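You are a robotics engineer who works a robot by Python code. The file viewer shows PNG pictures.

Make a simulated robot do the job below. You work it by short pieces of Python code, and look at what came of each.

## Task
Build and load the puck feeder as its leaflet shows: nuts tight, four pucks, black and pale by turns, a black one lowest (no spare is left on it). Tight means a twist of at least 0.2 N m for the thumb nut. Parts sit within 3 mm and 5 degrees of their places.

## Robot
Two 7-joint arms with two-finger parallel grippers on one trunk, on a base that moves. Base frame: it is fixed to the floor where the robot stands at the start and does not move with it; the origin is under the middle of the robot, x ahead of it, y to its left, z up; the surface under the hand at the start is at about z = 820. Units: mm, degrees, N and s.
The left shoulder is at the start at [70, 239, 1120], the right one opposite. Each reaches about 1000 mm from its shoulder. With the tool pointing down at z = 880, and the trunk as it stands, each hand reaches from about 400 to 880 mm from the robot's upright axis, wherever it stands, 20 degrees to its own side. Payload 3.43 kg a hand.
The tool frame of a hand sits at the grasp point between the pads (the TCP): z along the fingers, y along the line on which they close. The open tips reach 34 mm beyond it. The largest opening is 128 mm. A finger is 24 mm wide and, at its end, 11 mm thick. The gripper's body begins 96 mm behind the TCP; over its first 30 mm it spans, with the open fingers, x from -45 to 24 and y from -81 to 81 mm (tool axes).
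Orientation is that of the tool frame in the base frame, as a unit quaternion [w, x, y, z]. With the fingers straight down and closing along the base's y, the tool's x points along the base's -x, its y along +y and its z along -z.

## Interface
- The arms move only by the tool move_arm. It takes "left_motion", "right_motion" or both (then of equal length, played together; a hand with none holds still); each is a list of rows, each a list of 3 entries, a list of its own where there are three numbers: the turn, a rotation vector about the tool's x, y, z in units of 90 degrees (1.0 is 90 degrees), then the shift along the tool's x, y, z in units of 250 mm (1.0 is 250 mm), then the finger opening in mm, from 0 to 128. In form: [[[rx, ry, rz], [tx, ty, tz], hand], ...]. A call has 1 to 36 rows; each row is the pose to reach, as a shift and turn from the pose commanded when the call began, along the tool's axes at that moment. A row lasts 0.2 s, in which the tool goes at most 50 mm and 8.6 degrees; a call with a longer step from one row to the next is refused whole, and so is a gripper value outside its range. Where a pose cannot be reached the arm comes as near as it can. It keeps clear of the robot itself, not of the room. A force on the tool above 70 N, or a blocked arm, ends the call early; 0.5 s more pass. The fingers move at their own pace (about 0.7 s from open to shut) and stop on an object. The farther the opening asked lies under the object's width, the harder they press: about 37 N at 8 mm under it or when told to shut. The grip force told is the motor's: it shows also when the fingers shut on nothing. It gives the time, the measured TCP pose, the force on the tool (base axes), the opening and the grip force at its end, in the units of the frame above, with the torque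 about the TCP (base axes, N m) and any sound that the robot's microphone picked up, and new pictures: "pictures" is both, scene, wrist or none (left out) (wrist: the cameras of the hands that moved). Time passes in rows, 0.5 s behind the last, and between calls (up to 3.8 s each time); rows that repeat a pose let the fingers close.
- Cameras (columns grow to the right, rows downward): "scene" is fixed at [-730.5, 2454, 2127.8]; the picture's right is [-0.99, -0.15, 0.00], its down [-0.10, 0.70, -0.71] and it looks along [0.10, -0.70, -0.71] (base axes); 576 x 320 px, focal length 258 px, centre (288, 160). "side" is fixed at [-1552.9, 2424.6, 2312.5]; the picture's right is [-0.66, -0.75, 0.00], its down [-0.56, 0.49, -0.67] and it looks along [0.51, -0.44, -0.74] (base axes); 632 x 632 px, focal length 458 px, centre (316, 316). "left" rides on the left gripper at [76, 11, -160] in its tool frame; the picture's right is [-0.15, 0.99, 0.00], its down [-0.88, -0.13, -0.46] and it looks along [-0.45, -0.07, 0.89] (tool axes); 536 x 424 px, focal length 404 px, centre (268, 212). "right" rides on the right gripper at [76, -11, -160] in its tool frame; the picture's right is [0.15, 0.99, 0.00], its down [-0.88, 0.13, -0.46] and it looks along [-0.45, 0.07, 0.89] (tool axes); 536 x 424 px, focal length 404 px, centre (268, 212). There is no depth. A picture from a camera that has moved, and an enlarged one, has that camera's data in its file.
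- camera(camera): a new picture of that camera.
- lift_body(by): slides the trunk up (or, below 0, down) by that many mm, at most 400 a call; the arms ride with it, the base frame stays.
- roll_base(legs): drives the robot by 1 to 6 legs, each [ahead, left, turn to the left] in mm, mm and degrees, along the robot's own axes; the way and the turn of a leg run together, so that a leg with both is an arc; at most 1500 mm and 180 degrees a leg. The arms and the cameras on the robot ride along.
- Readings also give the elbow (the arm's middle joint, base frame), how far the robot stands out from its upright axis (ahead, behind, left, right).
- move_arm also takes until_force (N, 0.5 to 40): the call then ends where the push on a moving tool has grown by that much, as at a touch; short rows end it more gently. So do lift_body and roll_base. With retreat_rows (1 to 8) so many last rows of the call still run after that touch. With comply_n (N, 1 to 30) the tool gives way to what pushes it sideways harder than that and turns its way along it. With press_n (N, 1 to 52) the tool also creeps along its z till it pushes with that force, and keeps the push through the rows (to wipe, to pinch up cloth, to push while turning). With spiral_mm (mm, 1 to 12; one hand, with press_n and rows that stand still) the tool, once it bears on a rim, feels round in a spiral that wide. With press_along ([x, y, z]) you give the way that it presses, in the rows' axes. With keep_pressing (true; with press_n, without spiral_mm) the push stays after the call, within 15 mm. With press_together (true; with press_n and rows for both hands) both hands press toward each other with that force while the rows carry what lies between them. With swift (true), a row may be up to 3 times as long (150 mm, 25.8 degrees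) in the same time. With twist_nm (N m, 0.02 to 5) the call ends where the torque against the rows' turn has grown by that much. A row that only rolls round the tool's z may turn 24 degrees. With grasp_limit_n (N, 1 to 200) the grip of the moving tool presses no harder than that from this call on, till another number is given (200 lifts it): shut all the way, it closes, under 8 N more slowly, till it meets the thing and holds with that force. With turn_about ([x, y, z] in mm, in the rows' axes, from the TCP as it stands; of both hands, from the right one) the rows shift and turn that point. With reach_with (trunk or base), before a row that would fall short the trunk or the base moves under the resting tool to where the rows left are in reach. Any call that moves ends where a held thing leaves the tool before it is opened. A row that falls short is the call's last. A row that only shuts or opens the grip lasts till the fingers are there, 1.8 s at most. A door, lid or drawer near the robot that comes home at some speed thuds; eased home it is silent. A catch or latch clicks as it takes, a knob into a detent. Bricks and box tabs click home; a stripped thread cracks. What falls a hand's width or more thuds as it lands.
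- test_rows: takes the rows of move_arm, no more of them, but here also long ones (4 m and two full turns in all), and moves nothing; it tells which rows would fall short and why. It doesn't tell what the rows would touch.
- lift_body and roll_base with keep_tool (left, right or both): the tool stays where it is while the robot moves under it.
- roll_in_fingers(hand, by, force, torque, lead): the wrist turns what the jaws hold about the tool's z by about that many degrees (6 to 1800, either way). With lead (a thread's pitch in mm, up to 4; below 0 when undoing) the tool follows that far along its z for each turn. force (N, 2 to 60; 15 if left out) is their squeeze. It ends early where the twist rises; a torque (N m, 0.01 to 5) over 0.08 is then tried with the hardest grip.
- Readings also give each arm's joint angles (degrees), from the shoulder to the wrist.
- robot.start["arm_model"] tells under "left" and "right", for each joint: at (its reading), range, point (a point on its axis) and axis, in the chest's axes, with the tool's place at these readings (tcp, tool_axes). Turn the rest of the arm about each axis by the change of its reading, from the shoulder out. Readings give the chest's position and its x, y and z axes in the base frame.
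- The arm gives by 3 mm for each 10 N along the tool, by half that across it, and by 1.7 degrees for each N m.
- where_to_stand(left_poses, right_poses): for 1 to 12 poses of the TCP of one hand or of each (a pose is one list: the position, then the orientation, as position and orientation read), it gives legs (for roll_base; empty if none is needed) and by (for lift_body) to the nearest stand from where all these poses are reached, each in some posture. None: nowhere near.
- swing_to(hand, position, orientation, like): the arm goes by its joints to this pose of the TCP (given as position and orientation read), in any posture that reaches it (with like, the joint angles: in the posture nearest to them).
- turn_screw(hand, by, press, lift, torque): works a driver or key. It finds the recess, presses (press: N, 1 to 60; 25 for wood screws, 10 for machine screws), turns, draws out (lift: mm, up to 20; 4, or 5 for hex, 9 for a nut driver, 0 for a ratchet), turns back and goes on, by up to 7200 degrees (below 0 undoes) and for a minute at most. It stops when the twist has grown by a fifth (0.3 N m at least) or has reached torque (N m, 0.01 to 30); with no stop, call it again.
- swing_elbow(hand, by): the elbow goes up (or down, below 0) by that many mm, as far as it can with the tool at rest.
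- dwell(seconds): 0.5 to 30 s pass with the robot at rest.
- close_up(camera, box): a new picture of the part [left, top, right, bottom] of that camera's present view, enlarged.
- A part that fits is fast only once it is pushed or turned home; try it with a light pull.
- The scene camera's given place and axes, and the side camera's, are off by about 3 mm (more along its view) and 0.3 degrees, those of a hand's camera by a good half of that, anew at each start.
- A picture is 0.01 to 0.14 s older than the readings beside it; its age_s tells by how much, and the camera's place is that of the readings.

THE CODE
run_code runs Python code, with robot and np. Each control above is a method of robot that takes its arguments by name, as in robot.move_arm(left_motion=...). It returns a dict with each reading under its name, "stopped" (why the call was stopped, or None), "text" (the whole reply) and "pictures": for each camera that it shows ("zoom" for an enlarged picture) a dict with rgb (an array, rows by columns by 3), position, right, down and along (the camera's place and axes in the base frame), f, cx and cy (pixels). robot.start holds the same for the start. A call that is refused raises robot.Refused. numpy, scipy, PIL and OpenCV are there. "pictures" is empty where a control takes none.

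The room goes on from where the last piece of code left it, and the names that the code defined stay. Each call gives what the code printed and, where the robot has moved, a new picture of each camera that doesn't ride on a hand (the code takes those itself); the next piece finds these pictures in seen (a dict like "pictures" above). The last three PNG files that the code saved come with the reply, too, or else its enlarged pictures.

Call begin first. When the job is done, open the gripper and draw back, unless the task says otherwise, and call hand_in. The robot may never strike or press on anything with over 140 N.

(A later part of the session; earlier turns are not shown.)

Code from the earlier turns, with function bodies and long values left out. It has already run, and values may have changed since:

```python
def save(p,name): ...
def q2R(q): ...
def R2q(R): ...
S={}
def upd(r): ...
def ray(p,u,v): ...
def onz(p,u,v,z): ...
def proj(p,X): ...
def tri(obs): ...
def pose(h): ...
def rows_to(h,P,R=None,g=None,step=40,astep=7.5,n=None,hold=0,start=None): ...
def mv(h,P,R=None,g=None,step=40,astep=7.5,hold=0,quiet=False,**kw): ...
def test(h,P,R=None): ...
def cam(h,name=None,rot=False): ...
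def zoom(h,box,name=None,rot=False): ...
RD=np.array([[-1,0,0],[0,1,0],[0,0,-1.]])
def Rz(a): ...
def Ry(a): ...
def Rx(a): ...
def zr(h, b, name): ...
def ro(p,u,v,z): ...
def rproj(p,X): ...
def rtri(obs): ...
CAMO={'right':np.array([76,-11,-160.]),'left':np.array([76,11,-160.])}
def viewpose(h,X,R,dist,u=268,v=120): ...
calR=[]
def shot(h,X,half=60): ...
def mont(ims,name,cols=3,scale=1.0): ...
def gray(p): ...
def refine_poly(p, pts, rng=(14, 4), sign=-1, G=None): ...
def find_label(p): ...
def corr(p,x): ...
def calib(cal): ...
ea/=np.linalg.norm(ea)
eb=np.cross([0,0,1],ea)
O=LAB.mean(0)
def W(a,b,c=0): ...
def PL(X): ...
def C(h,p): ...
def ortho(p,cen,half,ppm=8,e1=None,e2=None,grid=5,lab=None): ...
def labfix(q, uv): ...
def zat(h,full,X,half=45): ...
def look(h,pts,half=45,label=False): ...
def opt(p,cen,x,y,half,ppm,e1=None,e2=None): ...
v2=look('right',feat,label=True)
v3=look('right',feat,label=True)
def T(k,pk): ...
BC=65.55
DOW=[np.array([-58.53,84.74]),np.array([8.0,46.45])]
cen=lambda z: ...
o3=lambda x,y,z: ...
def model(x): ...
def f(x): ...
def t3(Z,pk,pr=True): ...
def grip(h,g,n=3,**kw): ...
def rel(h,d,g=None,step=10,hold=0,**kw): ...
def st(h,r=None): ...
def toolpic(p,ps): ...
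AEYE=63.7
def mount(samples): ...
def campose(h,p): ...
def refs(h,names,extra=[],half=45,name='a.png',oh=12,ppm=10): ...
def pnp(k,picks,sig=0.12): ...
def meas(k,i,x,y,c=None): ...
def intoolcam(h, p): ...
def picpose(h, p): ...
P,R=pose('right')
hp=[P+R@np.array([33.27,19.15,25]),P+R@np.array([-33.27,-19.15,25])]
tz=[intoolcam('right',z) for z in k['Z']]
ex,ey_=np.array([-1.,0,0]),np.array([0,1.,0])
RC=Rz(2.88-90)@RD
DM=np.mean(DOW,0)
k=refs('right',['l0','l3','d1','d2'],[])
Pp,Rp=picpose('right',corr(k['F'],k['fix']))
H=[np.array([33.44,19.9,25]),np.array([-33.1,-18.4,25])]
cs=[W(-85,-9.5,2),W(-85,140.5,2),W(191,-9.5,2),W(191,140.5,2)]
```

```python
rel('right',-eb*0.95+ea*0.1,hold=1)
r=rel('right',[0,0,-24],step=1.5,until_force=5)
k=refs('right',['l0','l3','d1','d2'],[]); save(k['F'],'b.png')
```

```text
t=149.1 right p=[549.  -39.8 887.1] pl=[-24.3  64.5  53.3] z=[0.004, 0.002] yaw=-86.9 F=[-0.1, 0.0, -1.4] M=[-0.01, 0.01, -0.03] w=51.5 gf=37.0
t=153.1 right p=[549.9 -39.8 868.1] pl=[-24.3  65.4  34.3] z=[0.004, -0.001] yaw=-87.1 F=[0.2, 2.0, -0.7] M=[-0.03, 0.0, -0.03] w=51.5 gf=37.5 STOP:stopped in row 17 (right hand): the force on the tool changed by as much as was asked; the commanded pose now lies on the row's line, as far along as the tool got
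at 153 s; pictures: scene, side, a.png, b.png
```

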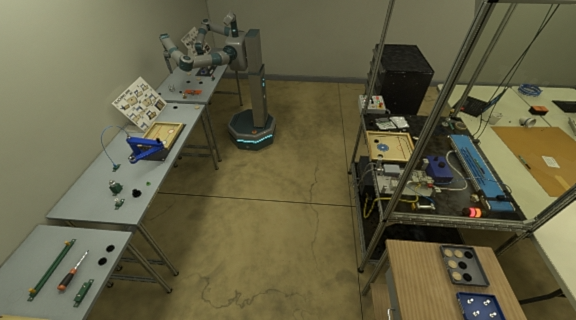

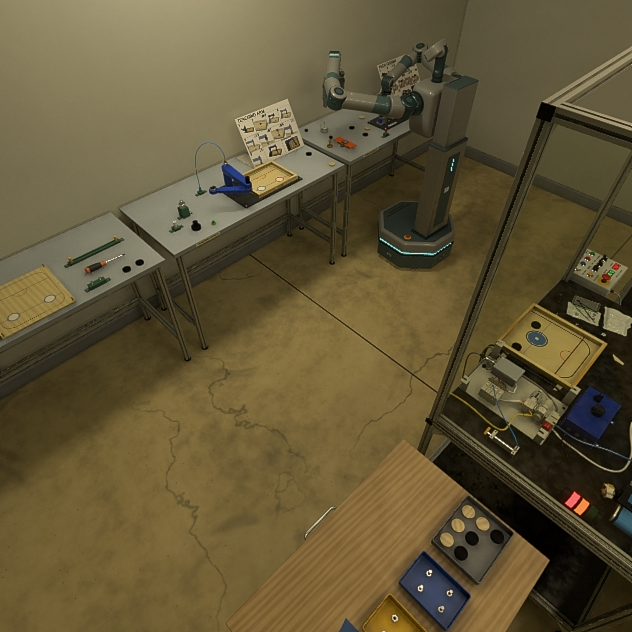

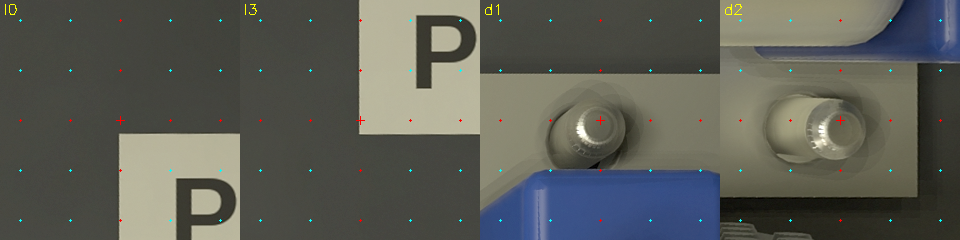

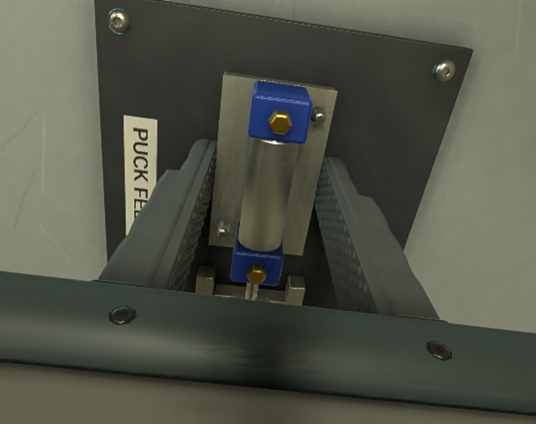

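```python
grip('right',66,3)
rel('right',[0,0,70],step=12)
def downview(h,X,yaw,dist,tilt=18):
    # tool tilted so that the camera is straight above X and X is in clear view
    R=Rz(yaw)@RD@Ry(tilt); P=np.array(X)+[0,0,dist]-R@CAMO[h]; return P,R
P,R=downview('right',W(AEYE,BC,30),-87,240); print(P,R[:,2])
mv('right',P,R,g=100,hold=2,step=20)
k=look('right',[W(AEYE,BC,32)],45)
mont([k['F']['rgb'],ortho(k['Z'][0],W(AEYE,BC,32),14,15)],'a.png',2); print(PL(k['F']['position']))
```

```text
t=154.1 right p=[550.1 -40.1 868.4] pl=[-23.9  65.5  34.6] z=[0.001, -0.001] yaw=-87.1 F=[-0.5, 0.4, -0.4] M=[-0.02, -0.03, 0.01] w=66.1 gf=0.0 {'right_mean force': [-0.02, 0.26, -0.03]}
t=155.7 right p=[549.  -39.7 937.4] pl=[-24.4  64.5 103.6] z=[0.004, -0.001] yaw=-87.1 F=[-0.9, 0.1, 0.0] M=[0.01, -0.03, 0.0] w=66.1 gf=0.1
[ 566.69 -149.86  928.11] [-0.02  0.31 -0.95]
t=157.9 right p=[ 567.2 -150.9  929.1] pl=[87.6 77.1 95.3] z=[-0.026, 0.308] yaw=-87.2 F=[0.2, -0.6, -0.6] M=[0.0, 0.03, 0.0] w=100.4 gf=0.0 {'right_mean force': [0.32, -0.39, 0.16]}
[ 65.85  68.51 274.88]
at 158 s; pictures: scene, side, a.png
```

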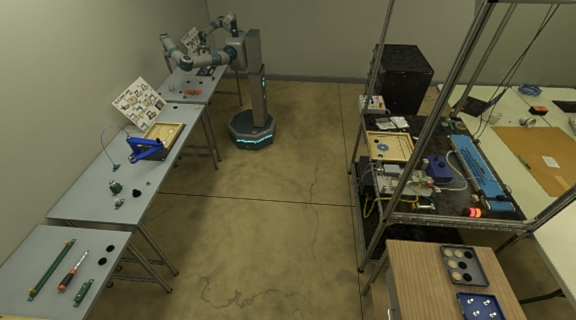

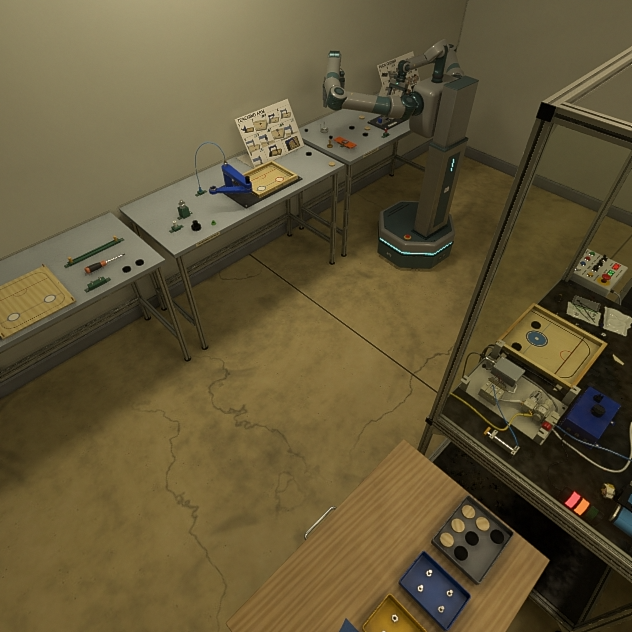

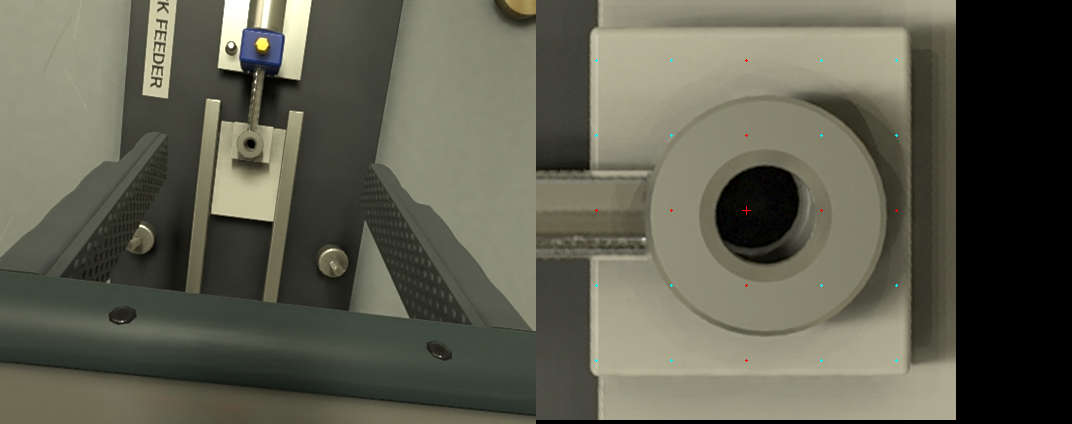

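```python
mv('right',W(64,BC,100),RC,g=34,step=15,quiet=True)
mv('right',W(64,BC,47),RC,step=10,hold=2)
k=refs('right',['l1','l2','d2','s1','s2'],[W(64.7,BC,32),W(113,BC-21,10),W(113,BC+21,10)]); save(k['F'],'b.png')
```

```text
t=160.8 right p=[ 553.9 -129.6  881.8] pl=[65.6 64.8 48. ] z=[-0.0, 0.006] yaw=-87.4 F=[0.8, 0.4, 0.4] M=[-0.01, 0.0, 0.0] w=34.3 gf=0.1 {'right_mean force': [0.43, 0.49, -0.05]}
at 161 s; pictures: scene, side, a.png, b.png
```

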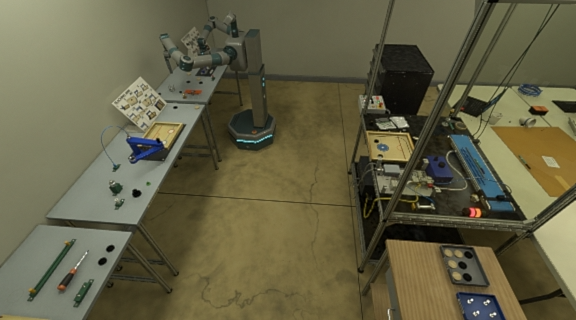

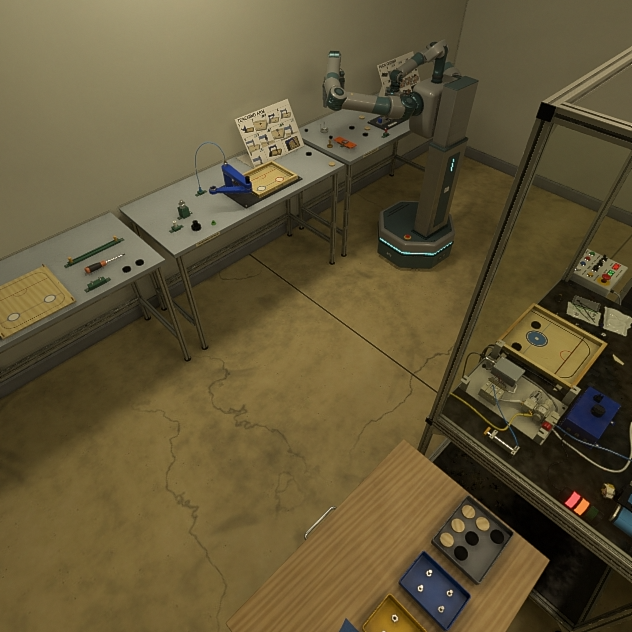

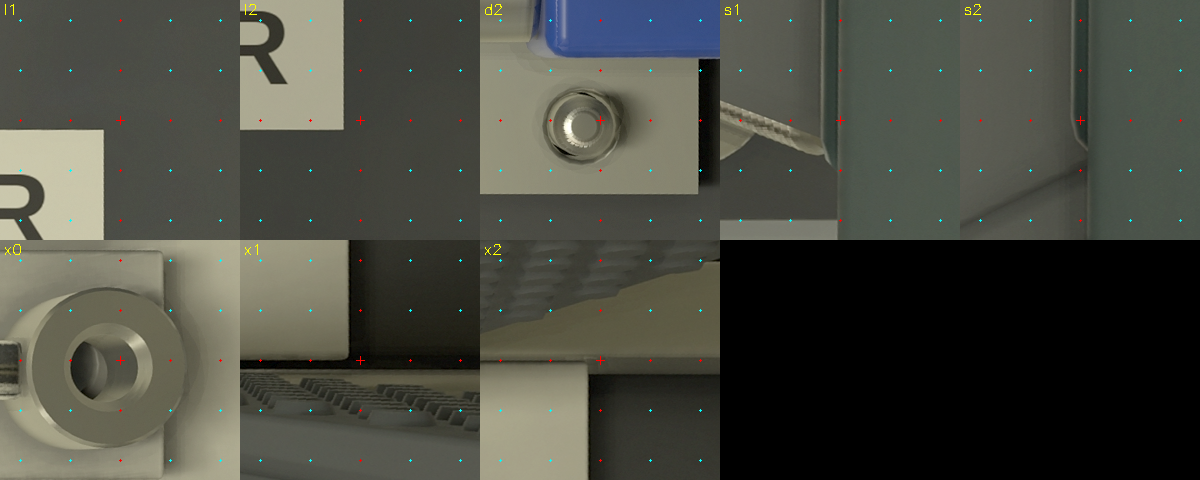

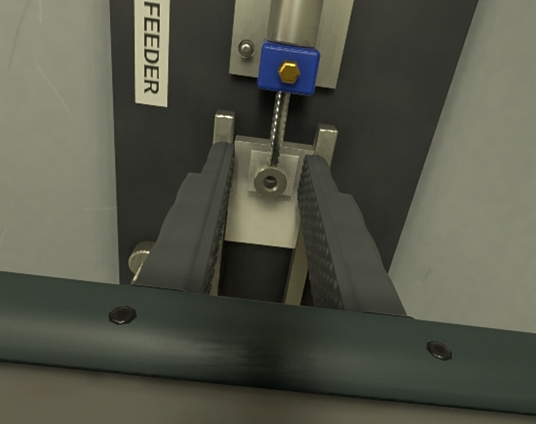

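```python
pnp(k,{0:(104,129.5),1:(103.5,129.5),2:(105,125.5)})
print(meas(k,5,108.5,127),meas(k,6,109,120),meas(k,7,108,123))
Pp,Rp=picpose('right',corr(k['F'],k['fix'])); fc=PL(Pp+Rp@[-0.8,0.7,27]); print(fc)
rel('right',eb*(65.55-fc[1]),hold=1)
grip('right',0,4,grasp_limit_n=15)
rel('right',ea*1.0,hold=2)
k=refs('right',['l1','l2','d2'],[W(64.7,BC,32),W(113,BC,10)]); save(k['F'],'b.png')
```

```text
fix [ 0.18  0.87  1.06 -0.11  0.12 -0.1 ] res [ 0.08  0.03  0.04  0.04 -0.11 -0.05]
[64.89 65.59 32.  ] [113.28  45.48  10.  ] [113.11  87.12  10.  ]
[65.34 63.85 20.94]
t=161.6 right p=[ 554.8 -128.4  881.6] pl=[64.5 65.8 47.8] z=[-0.0, 0.006] yaw=-87.4 F=[-1.5, 0.9, 0.7] M=[0.0, 0.01, 0.05] w=34.3 gf=0.0
t=163.1 right p=[ 555. -128.  882.] pl=[64.1 66.  48.2] z=[-0.0, 0.006] yaw=-87.4 F=[0.2, 0.8, 2.7] M=[0.02, -0.03, 0.04] w=23.7 gf=14.4 {'right_mean force': [-0.23, -0.12, 1.11]}
t=163.8 right p=[ 555.5 -129.   881.6] pl=[65.1 66.5 47.8] z=[-0.003, 0.003] yaw=-87.4 F=[-0.3, 0.1, -0.2] M=[0.03, -0.01, 0.01] w=23.7 gf=14.9 {'right_mean force': [0.12, 0.12, 0.13]}
at 164 s; pictures: scene, side, a.png, b.png
```

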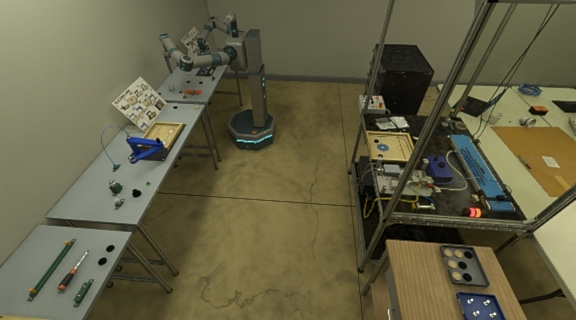

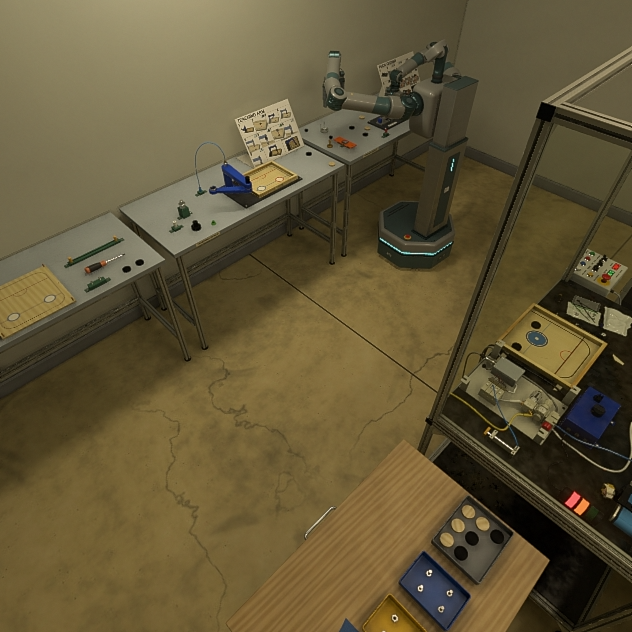

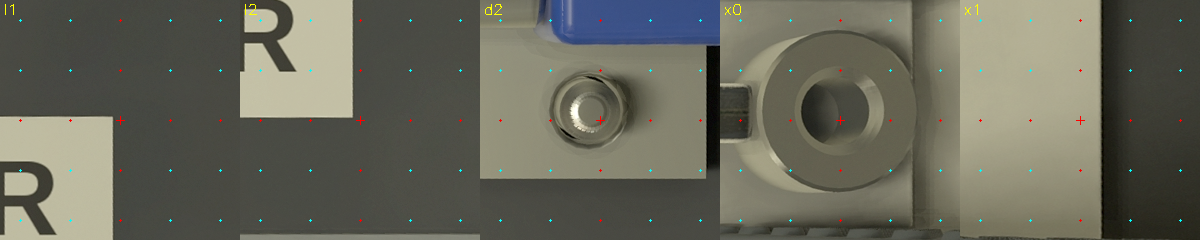

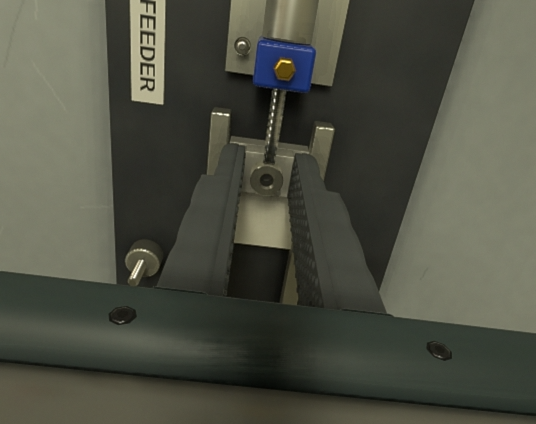

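```python
rel('right',-ea*0.9-eb*0.2,hold=2)
k=refs('right',['l1','l2','d2'],[W(64.7,BC,32),W(113,BC,10)],name='b.png')
grip('right',34,3)
rel('right',[0,0,50],step=12,quiet=True)
P,R=downview('right',W(AEYE,BC-2,30),-87,240)
mv('right',P,R,g=100,hold=2,step=20)
k=look('right',[W(AEYE,BC,32)],45)
mont([k['F']['rgb'],ortho(k['Z'][0],W(AEYE,BC,32),14,15)],'a.png',2); print(PL(k['F']['position']))
```

```text
t=164.5 right p=[ 555.9 -127.3  881. ] pl=[63.4 67.  47.2] z=[-0.003, 0.003] yaw=-87.4 F=[0.2, 0.7, 0.2] M=[0.01, -0.01, -0.02] w=23.7 gf=14.5 {'right_mean force': [-0.01, 0.01, 0.03]}
t=165.5 right p=[ 556.1 -127.6  881.3] pl=[63.7 67.1 47.5] z=[-0.003, 0.003] yaw=-87.4 F=[0.7, -0.1, 0.8] M=[-0.01, 0.04, -0.02] w=33.7 gf=0.0 {'right_mean force': [-0.11, 0.06, -0.29]}
t=169.4 right p=[ 563.6 -148.1  927. ] pl=[84.6 73.6 93.2] z=[-0.01, 0.311] yaw=-86.6 F=[-0.3, -0.7, -0.3] M=[0.0, 0.0, -0.01] w=99.9 gf=0.0 {'right_mean force': [0.0, -0.05, -0.06]}
[ 64.81  63.59 274.31]
at 169 s; pictures: scene, side, b.png, a.png
```

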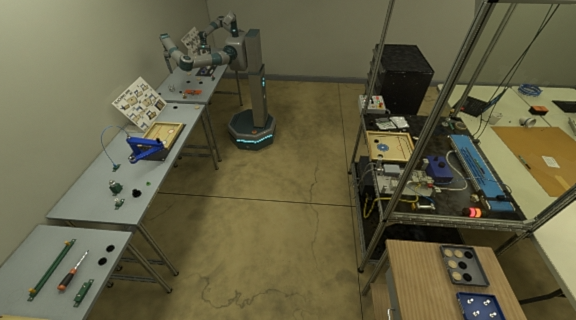

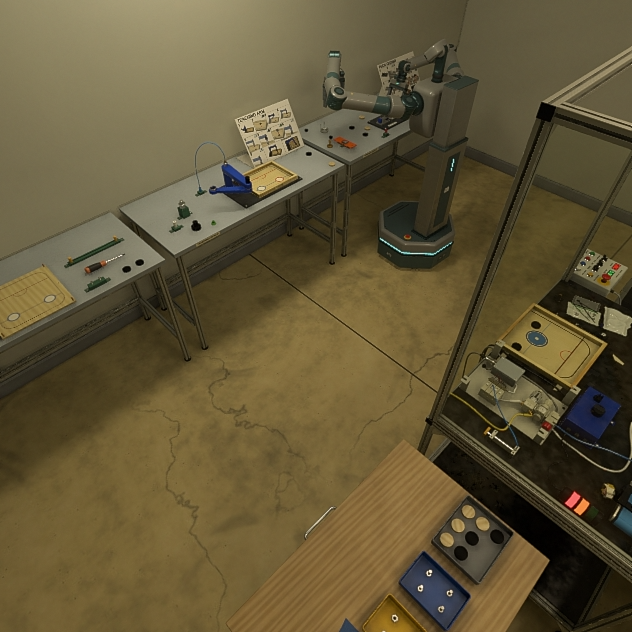

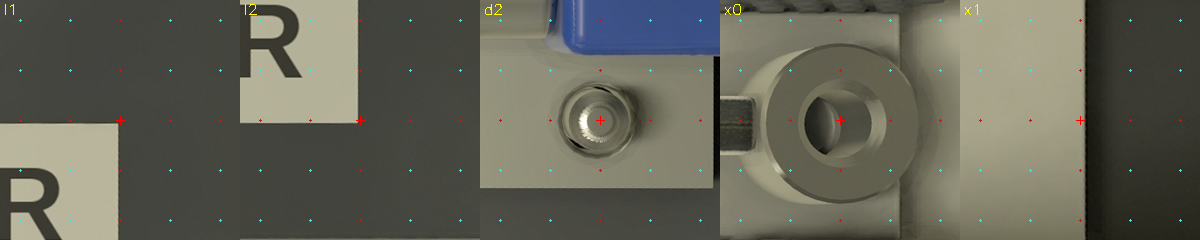

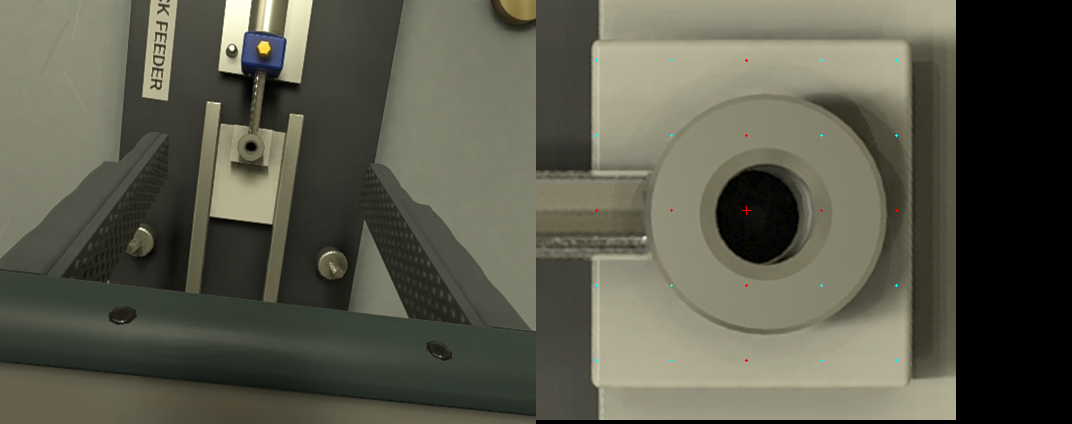

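```python
mv('right',W(40,40,150),Rz(-45)@RD,quiet=True)
pin0=np.array([409,66,865.])
R1=Rz(-90)@RD
test('right',[415,66,900],R1); test('right',[415,66,900],RD)
P=viewpose('right',pin0,R1,270,268,170); print(P)
mv('right',P,R1,hold=2); pa=look('right',[pin0],70)
P=viewpose('right',pin0,Rz(-180)@RD,280,268,240); print(P)
mv('right',P,Rz(-180)@RD,hold=2); pb=look('right',[pin0],70)
mont([pa['Z'][0]['rgb'],pb['Z'][0]['rgb']],'a.png',2)
```

```text
every row is in reach
every row is in reach
[404.83  86.26 956.8 ]
t=173.2 right p=[404.   84.2 956.5] pl=[-155.4  -74.1  122.7] z=[0.001, -0.001] yaw=-90.0 F=[-0.6, 0.3, 0.1] M=[0.02, 0.0, -0.01] w=99.9 gf=0.1 {'right_mean force': [-0.53, 0.72, -0.02]}
[475.81  77.08 944.83]
t=176.8 right p=[476.9  78.4 944.4] pl=[-146.    -1.6  110.6] z=[-0.004, -0.0] yaw=-179.7 F=[0.1, 0.3, -0.1] M=[0.01, 0.01, -0.03] w=99.9 gf=0.0 {'right_mean force': [0.09, 0.16, 0.11]}
at 177 s; pictures: scene, side, a.png
```

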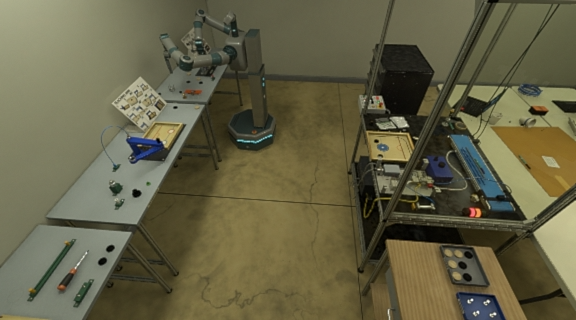

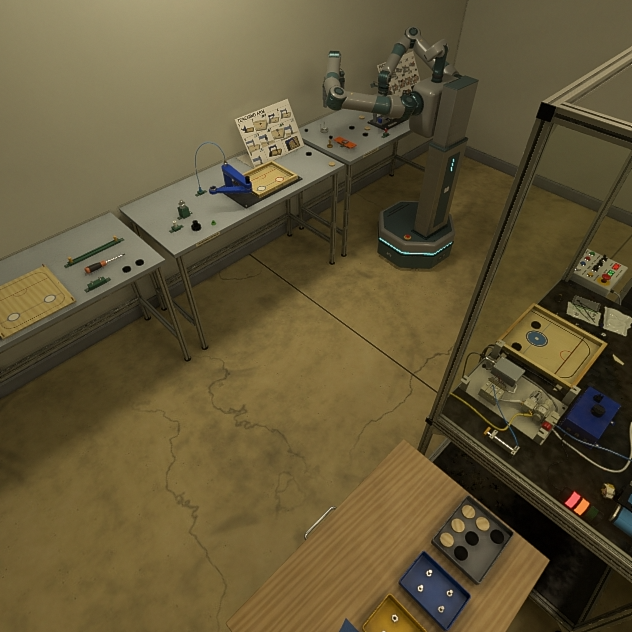

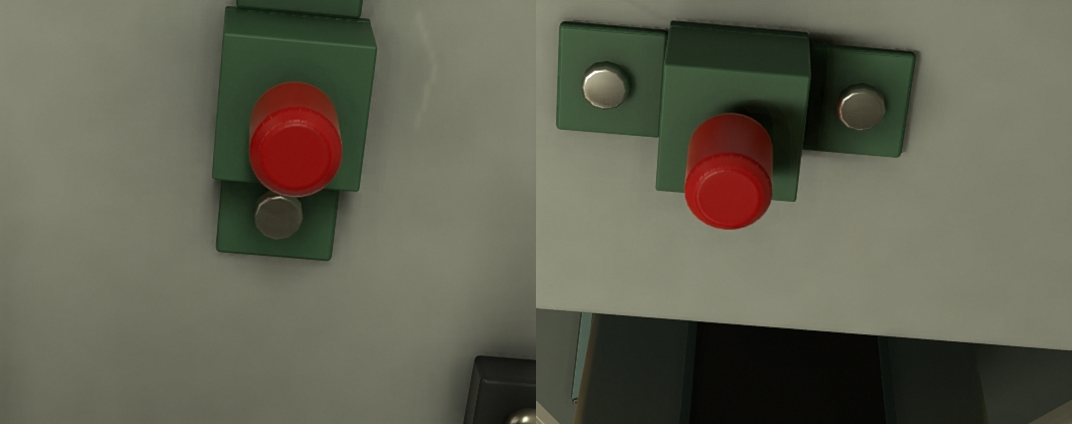

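```python
Zp=[pa['Z'][0],pb['Z'][0]]
pt=t3(Zp,{0:(296,157),1:(727.5,199)})
t3(Zp,{0:(213,178),1:(797,201)}); t3(Zp,{0:(360,191),1:(809,78)}); t3(Zp,{0:(224,34),1:(656,190)})
print('dia',np.linalg.norm(onz(Zp[0],249,150,pt[2]-2)-onz(Zp[0],342,150,pt[2]-2)))
for z in (pt[2]-16,pt[2]-18,pt[2]-20,pt[2]-22): print(z,onz(Zp[1],732-536,113,z)-pt)
mv('right',[pt[0],pt[1],pt[2]+55],RC,g=36,hold=2,step=20)
k=look('right',[pt],45)
mont([k['F']['rgb'],ortho(k['Z'][0],pt,14,15)],'a.png',2)
```

```text
[412.31  79.57 870.57] [[3.9, -6.6], [5.9, 4.1]]
[399.27  64.93 845.19] [[3.0, -5.4], [4.7, 3.4]]
[426.91  66.81 846.53] [[3.3, -5.5], [5.2, 3.6]]
[397.88  92.55 845.76] [[4.2, -7.2], [6.2, 4.2]]
dia 15.876509518689453
854.5686939601634 [  9.8    2.03 -16.  ]
852.5686939601634 [  8.78   1.96 -18.  ]
850.5686939601634 [  7.77   1.88 -20.  ]
848.5686939601634 [  6.76   1.81 -22.  ]
t=180.4 right p=[411.2  80.6 925.8] pl=[-151.5  -67.1   92. ] z=[0.0, -0.006] yaw=-87.1 F=[-0.1, 0.0, 0.1] M=[0.04, 0.0, 0.0] w=36.0 gf=0.0 {'right_mean force': [0.05, 0.02, 0.11]}
at 180 s; pictures: scene, side, a.png
```

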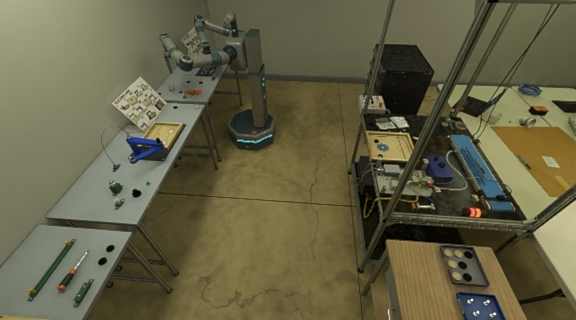

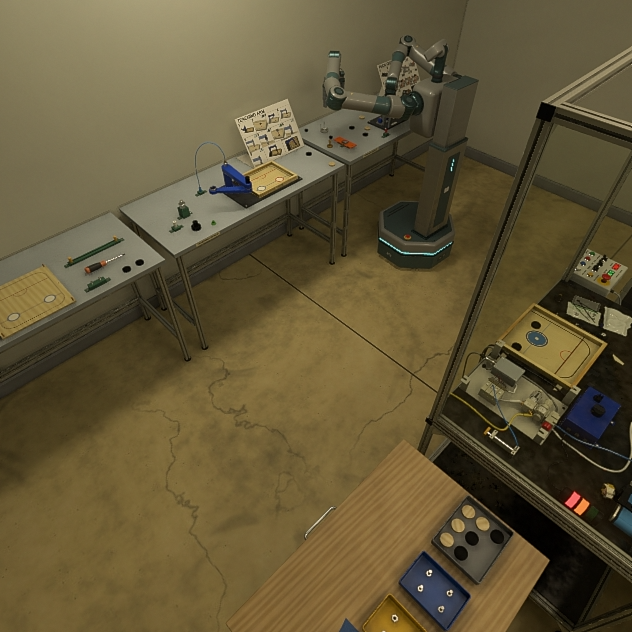

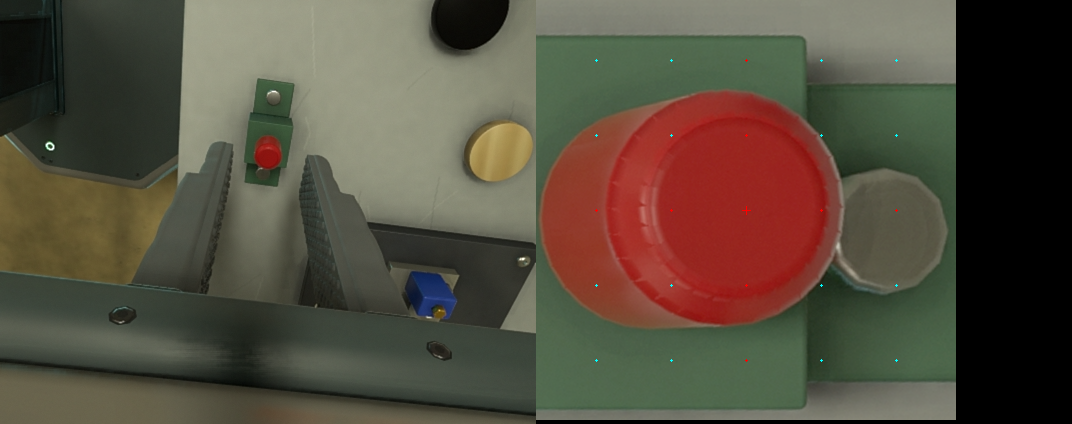

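```python
Pp,Rp=picpose('right',k['F']); tgt=pt+ea*(-0.6)+eb*0.25; d=tgt-(Pp+Rp@[-0.8,0.7,55]); print(d)
rel('right',[d[0],d[1],885.5-Pp[2]],hold=1)
grip('right',0,4,grasp_limit_n=25)
rel('right',[0,0,45],step=4,hold=1,until_force=10)
P,R=pose('right')
k=look('right',[P+R@[0,0,15]],45)
tz=intoolcam('right',k['Z'][0])
mont([k['F']['rgb'],ortho(tz,[0,0,15],14,15,ex,ey_)],'a.png',2)
zoom('side',[370,105,400,140],'b.png')
```

```text
[ 0.73 -0.74 -0.56]
t=181.9 right p=[411.5  80.1 885.2] pl=[-151.   -66.8   51.4] z=[0.0, -0.006] yaw=-87.1 F=[0.5, 0.2, 0.0] M=[0.02, -0.01, 0.01] w=36.0 gf=0.0
t=183.7 right p=[411.1  79.7 885.5] pl=[-150.6  -67.3   51.7] z=[-0.001, 0.001] yaw=-87.1 F=[0.1, 0.0, 2.2] M=[-0.02, 0.0, 0.01] w=14.4 gf=25.0 {'right_mean force': [0.19, -0.18, 1.02]}
t=186.6 right p=[412.5  79.9 929.6] pl=[-150.7  -65.9   95.8] z=[-0.001, 0.001] yaw=-87.1 F=[-0.1, 0.0, 0.5] M=[-0.02, -0.01, 0.01] w=14.4 gf=24.9
at 187 s; pictures: scene, side, a.png, b.png
```

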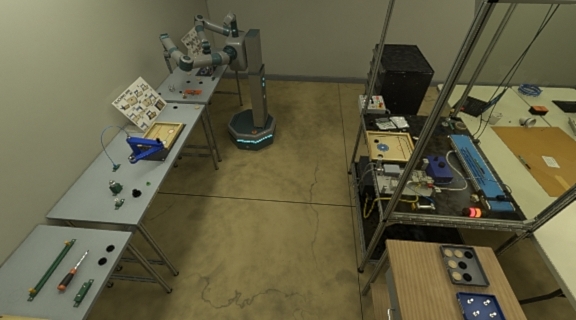

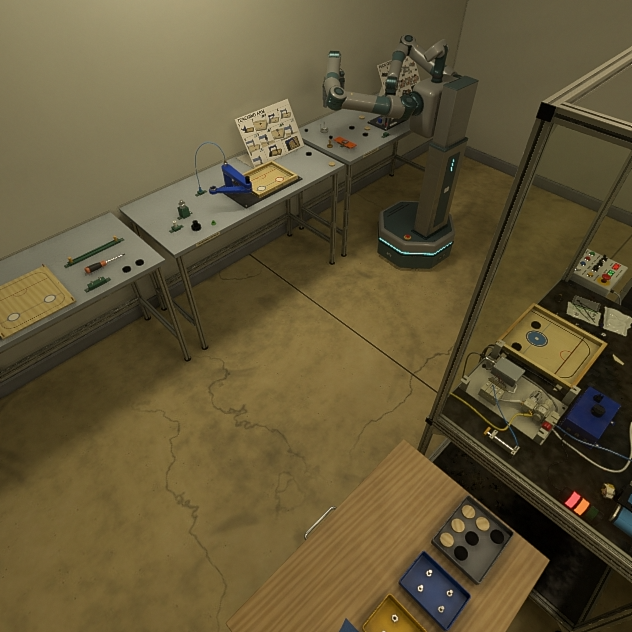

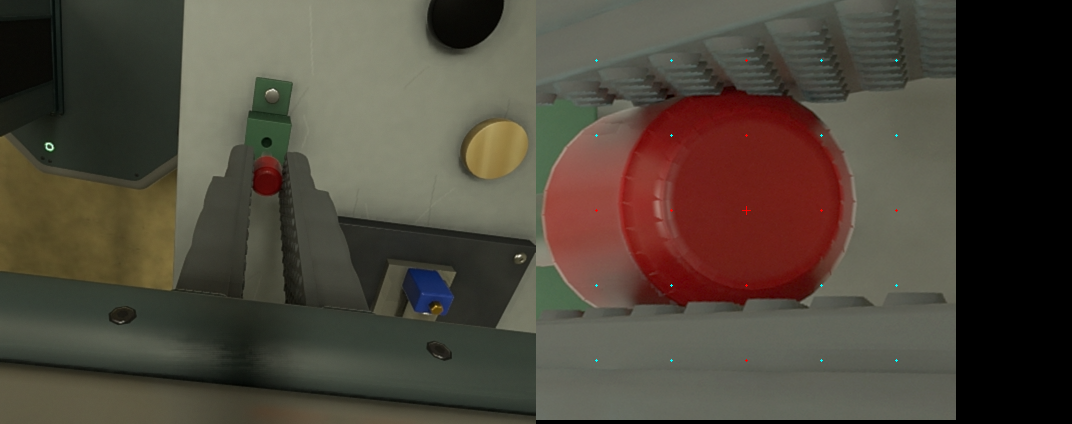

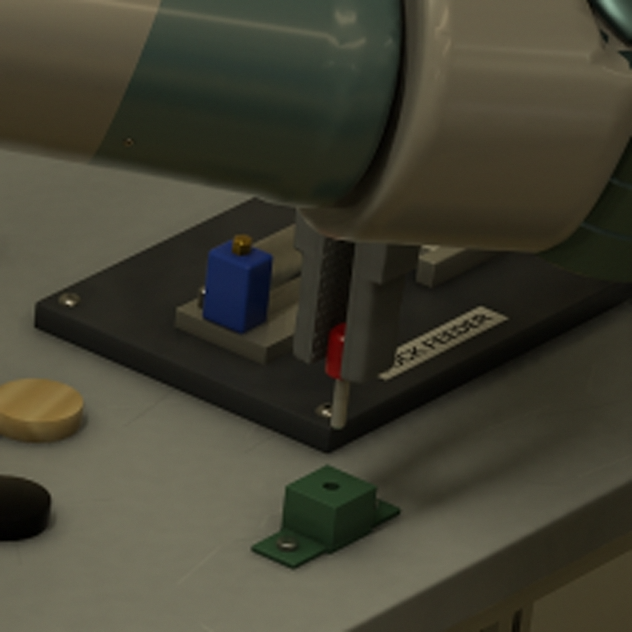

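```python
rel('right',[0,0,50],step=25,quiet=True)
mv('right',W(64.3,BC-0.5,140),RC,step=30,quiet=True)
mv('right',W(64.3,BC-0.5,102),RC,step=10,hold=2)
k=refs('right',['l1','l2','d2','s1','s2'],[W(64.9,BC,32)]); save(k['F'],'b.png')
```

```text
t=191.4 right p=[ 554.9 -130.1  934.9] pl=[ 66.2  65.8 101.1] z=[-0.001, 0.001] yaw=-87.1 F=[0.2, -0.5, -0.6] M=[-0.01, -0.02, -0.03] w=14.4 gf=24.1 {'right_mean force': [0.3, 0.28, 0.27]}
at 191 s; pictures: scene, side, a.png, b.png
```

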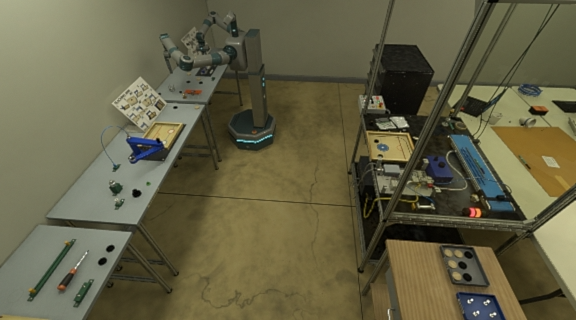

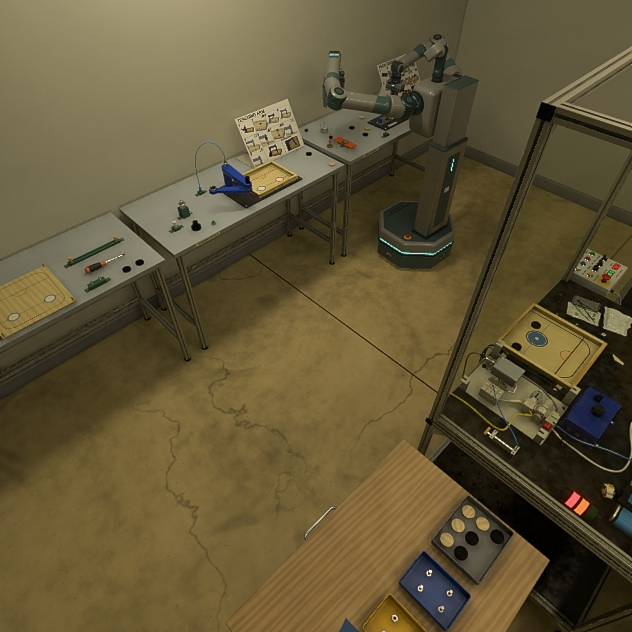

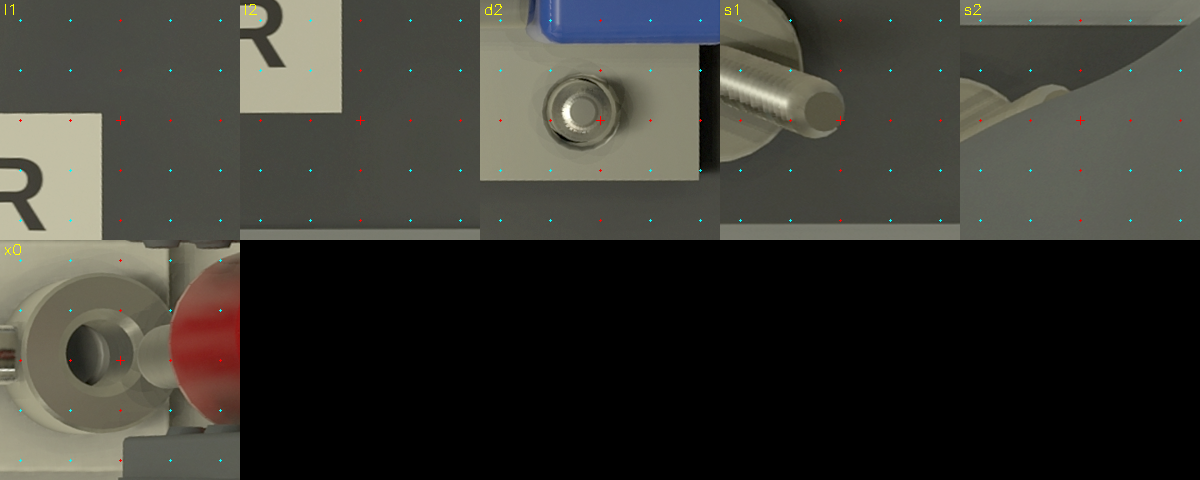

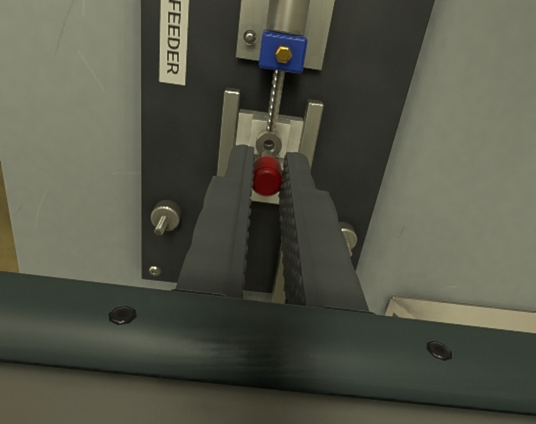

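```python
pnp(k,{0:(101.5,113.5),1:(101.5,112.5),2:(103,110.5),3:(103,111)})
eye=meas(k,5,105.5,113); print('eye',eye)
Pp,Rp=picpose('right',corr(k['F'],k['fix'])); tip=PL(Pp+Rp@[-0.6,0.5,60]); print('tip',tip, 'seen',meas(k,5,168,116,c=tip[2]))
d=eye-tip
rel('right',ea*d[0]+eb*d[1],hold=1)
k=refs('right',['l1','l2','d2','s1'],[W(64.9,BC,32)])
```

```text
fix [-0.99  0.7   0.84 -0.15 -0.02 -0.02] res [ 0.14  0.08  0.02  0.07 -0.11 -0.09 -0.08 -0.04]
eye [65.13 65.4  32.  ]
tip [66.49 64.46 42.6 ] seen [67.71 64.64 42.6 ]
t=191.9 right p=[ 555.3 -129.3  936.3] pl=[ 65.4  66.3 102.5] z=[-0.001, 0.001] yaw=-87.1 F=[-0.1, 0.1, -0.8] M=[-0.01, 0.01, 0.02] w=14.4 gf=24.4
at 192 s; pictures: scene, side, a.png
```

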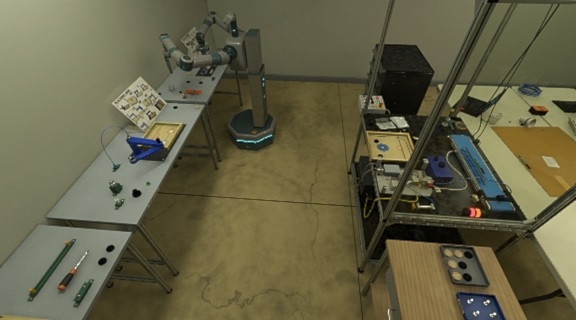

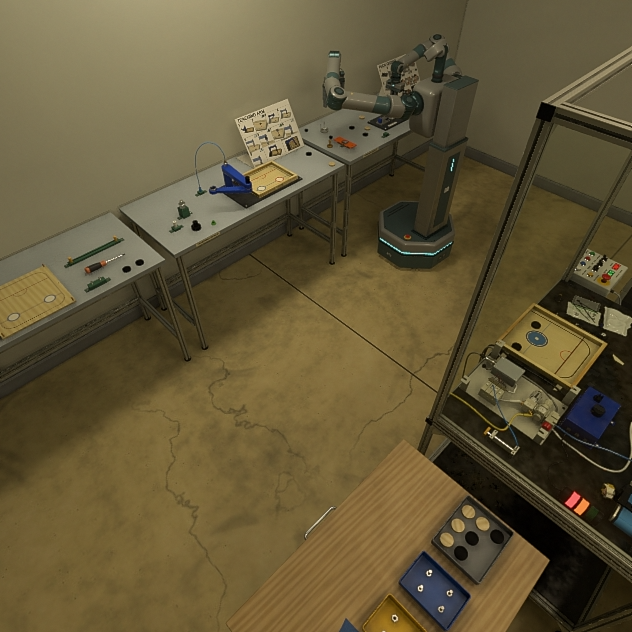

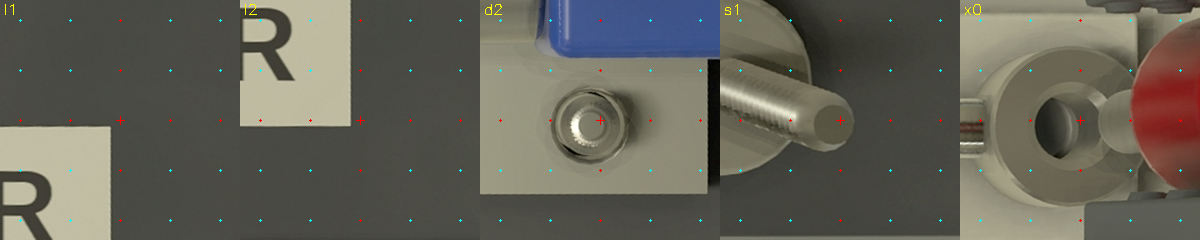

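```python
rel('right',-ea*0.6+[0,0,-5],hold=1,step=2.5)
r=rel('right',[0,0,-36],step=1.5,until_force=6)
k=look('right',[W(65,BC,35)],60); mont([k['F']['rgb'],k['Z'][0]['rgb']],'a.png',2)
```

```text
t=192.8 right p=[ 555.  -127.4  930.9] pl=[63.5 66.1 97.1] z=[-0.001, 0.001] yaw=-87.1 F=[0.8, 0.1, 0.7] M=[0.0, 0.0, 0.0] w=14.4 gf=23.8
t=197.9 right p=[ 554.9 -128.7  901.8] pl=[64.8 65.9 68. ] z=[-0.001, -0.007] yaw=-87.6 F=[-0.7, 2.2, 0.1] M=[0.04, -0.02, 0.01] w=14.4 gf=24.0 STOP:stopped in row 23 (right hand): the force on the tool changed by as much as was asked; the commanded pose now lies on the row's line, as far along as the tool got
at 198 s; pictures: scene, side, a.png
```

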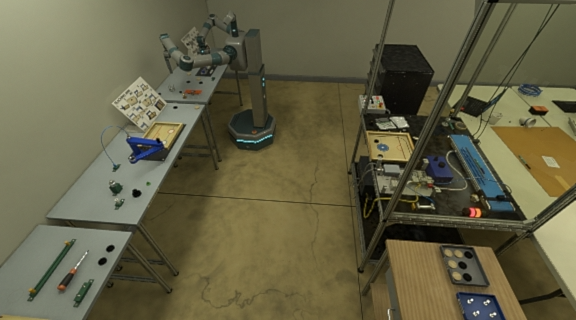

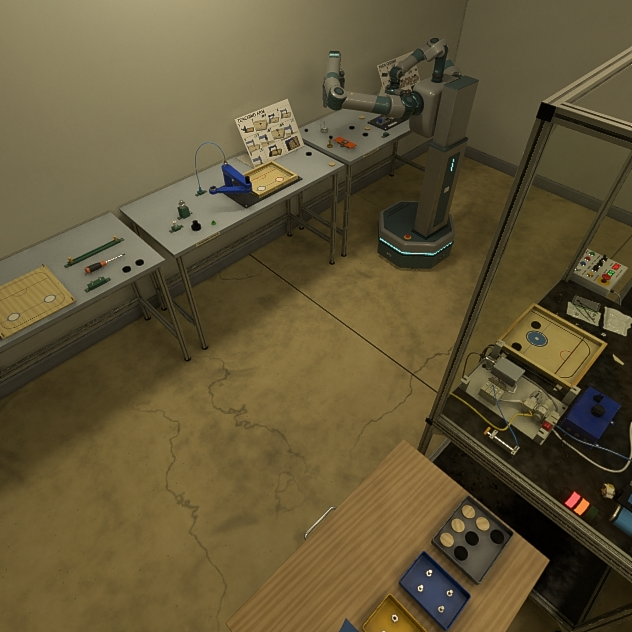

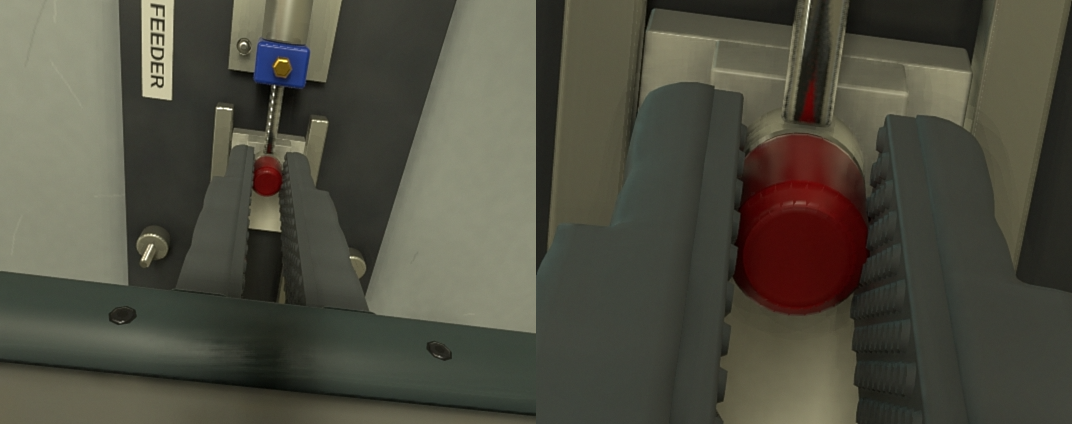

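```python
grip('right',36,3)
rel('right',[0,0,80],step=15,quiet=True)
mv('right',[470,-500,1040],Rz(-20)@RD,g=100)
mv('left',[540,200,1060],RD,quiet=True)
calL=[]
for R,dist,u,v in [(RD,300,268,120),(RD,400,268,70),(Rz(-60)@RD,320,268,100),(Rz(-90)@RD@Ry(15),320,268,150),(Rz(0)@RD@Rx(-15),320,268,120),(Rz(60)@RD,320,268,120)]:
    P=viewpose('left',O,R,dist,u,v); assert P[2]>950,P
    mv('left',P,R,hold=2); calL.append(shot('left',O,90))
mont([c['full']['rgb'] for c in calL],'a.png',3,0.7)
print(S['text'] if 'text' in S else '', S["left joints allow a turn about the tool's z of"])
```

```text
t=198.8 right p=[ 554.2 -127.3  901.8] pl=[63.4 65.3 68. ] z=[-0.004, -0.007] yaw=-87.6 F=[0.2, 0.1, -0.2] M=[-0.01, -0.02, 0.0] w=35.7 gf=0.1 {'right_mean force': [0.01, 0.28, 0.21]}
t=203.9 right p=[ 470.8 -500.5 1037.4] pl=[431.9 -36.8 203.6] z=[0.011, 0.004] yaw=-19.8 F=[-0.1, -0.3, 0.1] M=[0.0, -0.02, -0.02] w=99.9 gf=0.1
t=208.8 left p=[490.  -66.5 965.2] pl=[ -0.6   4.2 131.4] z=[0.0, 0.002] yaw=-0.1 F=[-0.3, 0.9, -0.5] M=[0.01, 0.01, 0.0] w=128.0 gf=0.0 {'left_mean force': [0.19, -0.67, -0.25]}
t=210.0 left p=[ 508.7  -68.1 1070.8] pl=[  1.9  22.8 237. ] z=[0.0, 0.002] yaw=-0.1 F=[0.1, -0.2, 1.3] M=[0.02, 0.02, 0.03] w=128.0 gf=0.1 {'left_mean force': [-0.35, 0.29, 0.71]}
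t=212.3 left p=[493.1 -82.  985.8] pl=[ 15.    6.5 152. ] z=[0.005, 0.001] yaw=-59.6 F=[-0.1, -0.2, 0.2] M=[0.02, 0.01, 0.02] w=128.0 gf=0.0 {'left_mean force': [0.34, -0.18, -0.39]}
t=214.3 left p=[489.4 -80.  979.6] pl=[ 12.9   2.9 145.8] z=[-0.005, 0.247] yaw=-90.3 F=[-0.1, 0.2, 0.1] M=[-0.04, 0.0, 0.0] w=128.0 gf=0.1 {'left_mean force': [0.08, 0.4, -0.2]}
t=217.8 left p=[ 484.5 -104.8  978.2] pl=[ 37.4  -3.2 144.4] z=[-0.0, 0.264] yaw=0.1 F=[0.0, -0.1, 0.0] M=[0.0, 0.02, 0.01] w=128.0 gf=0.1 {'left_mean force': [0.01, 0.05, -0.2]}
t=220.2 left p=[483.9 -67.5 984.8] pl=[  0.1  -1.9 151. ] z=[-0.003, 0.001] yaw=60.0 F=[0.7, 0.4, 0.8] M=[-0.01, -0.03, -0.02] w=128.0 gf=0.0 {'left_mean force': [0.09, -0.08, -0.2]}
 [340.0, -50.0]
at 220 s; pictures: scene, side, a.png
```

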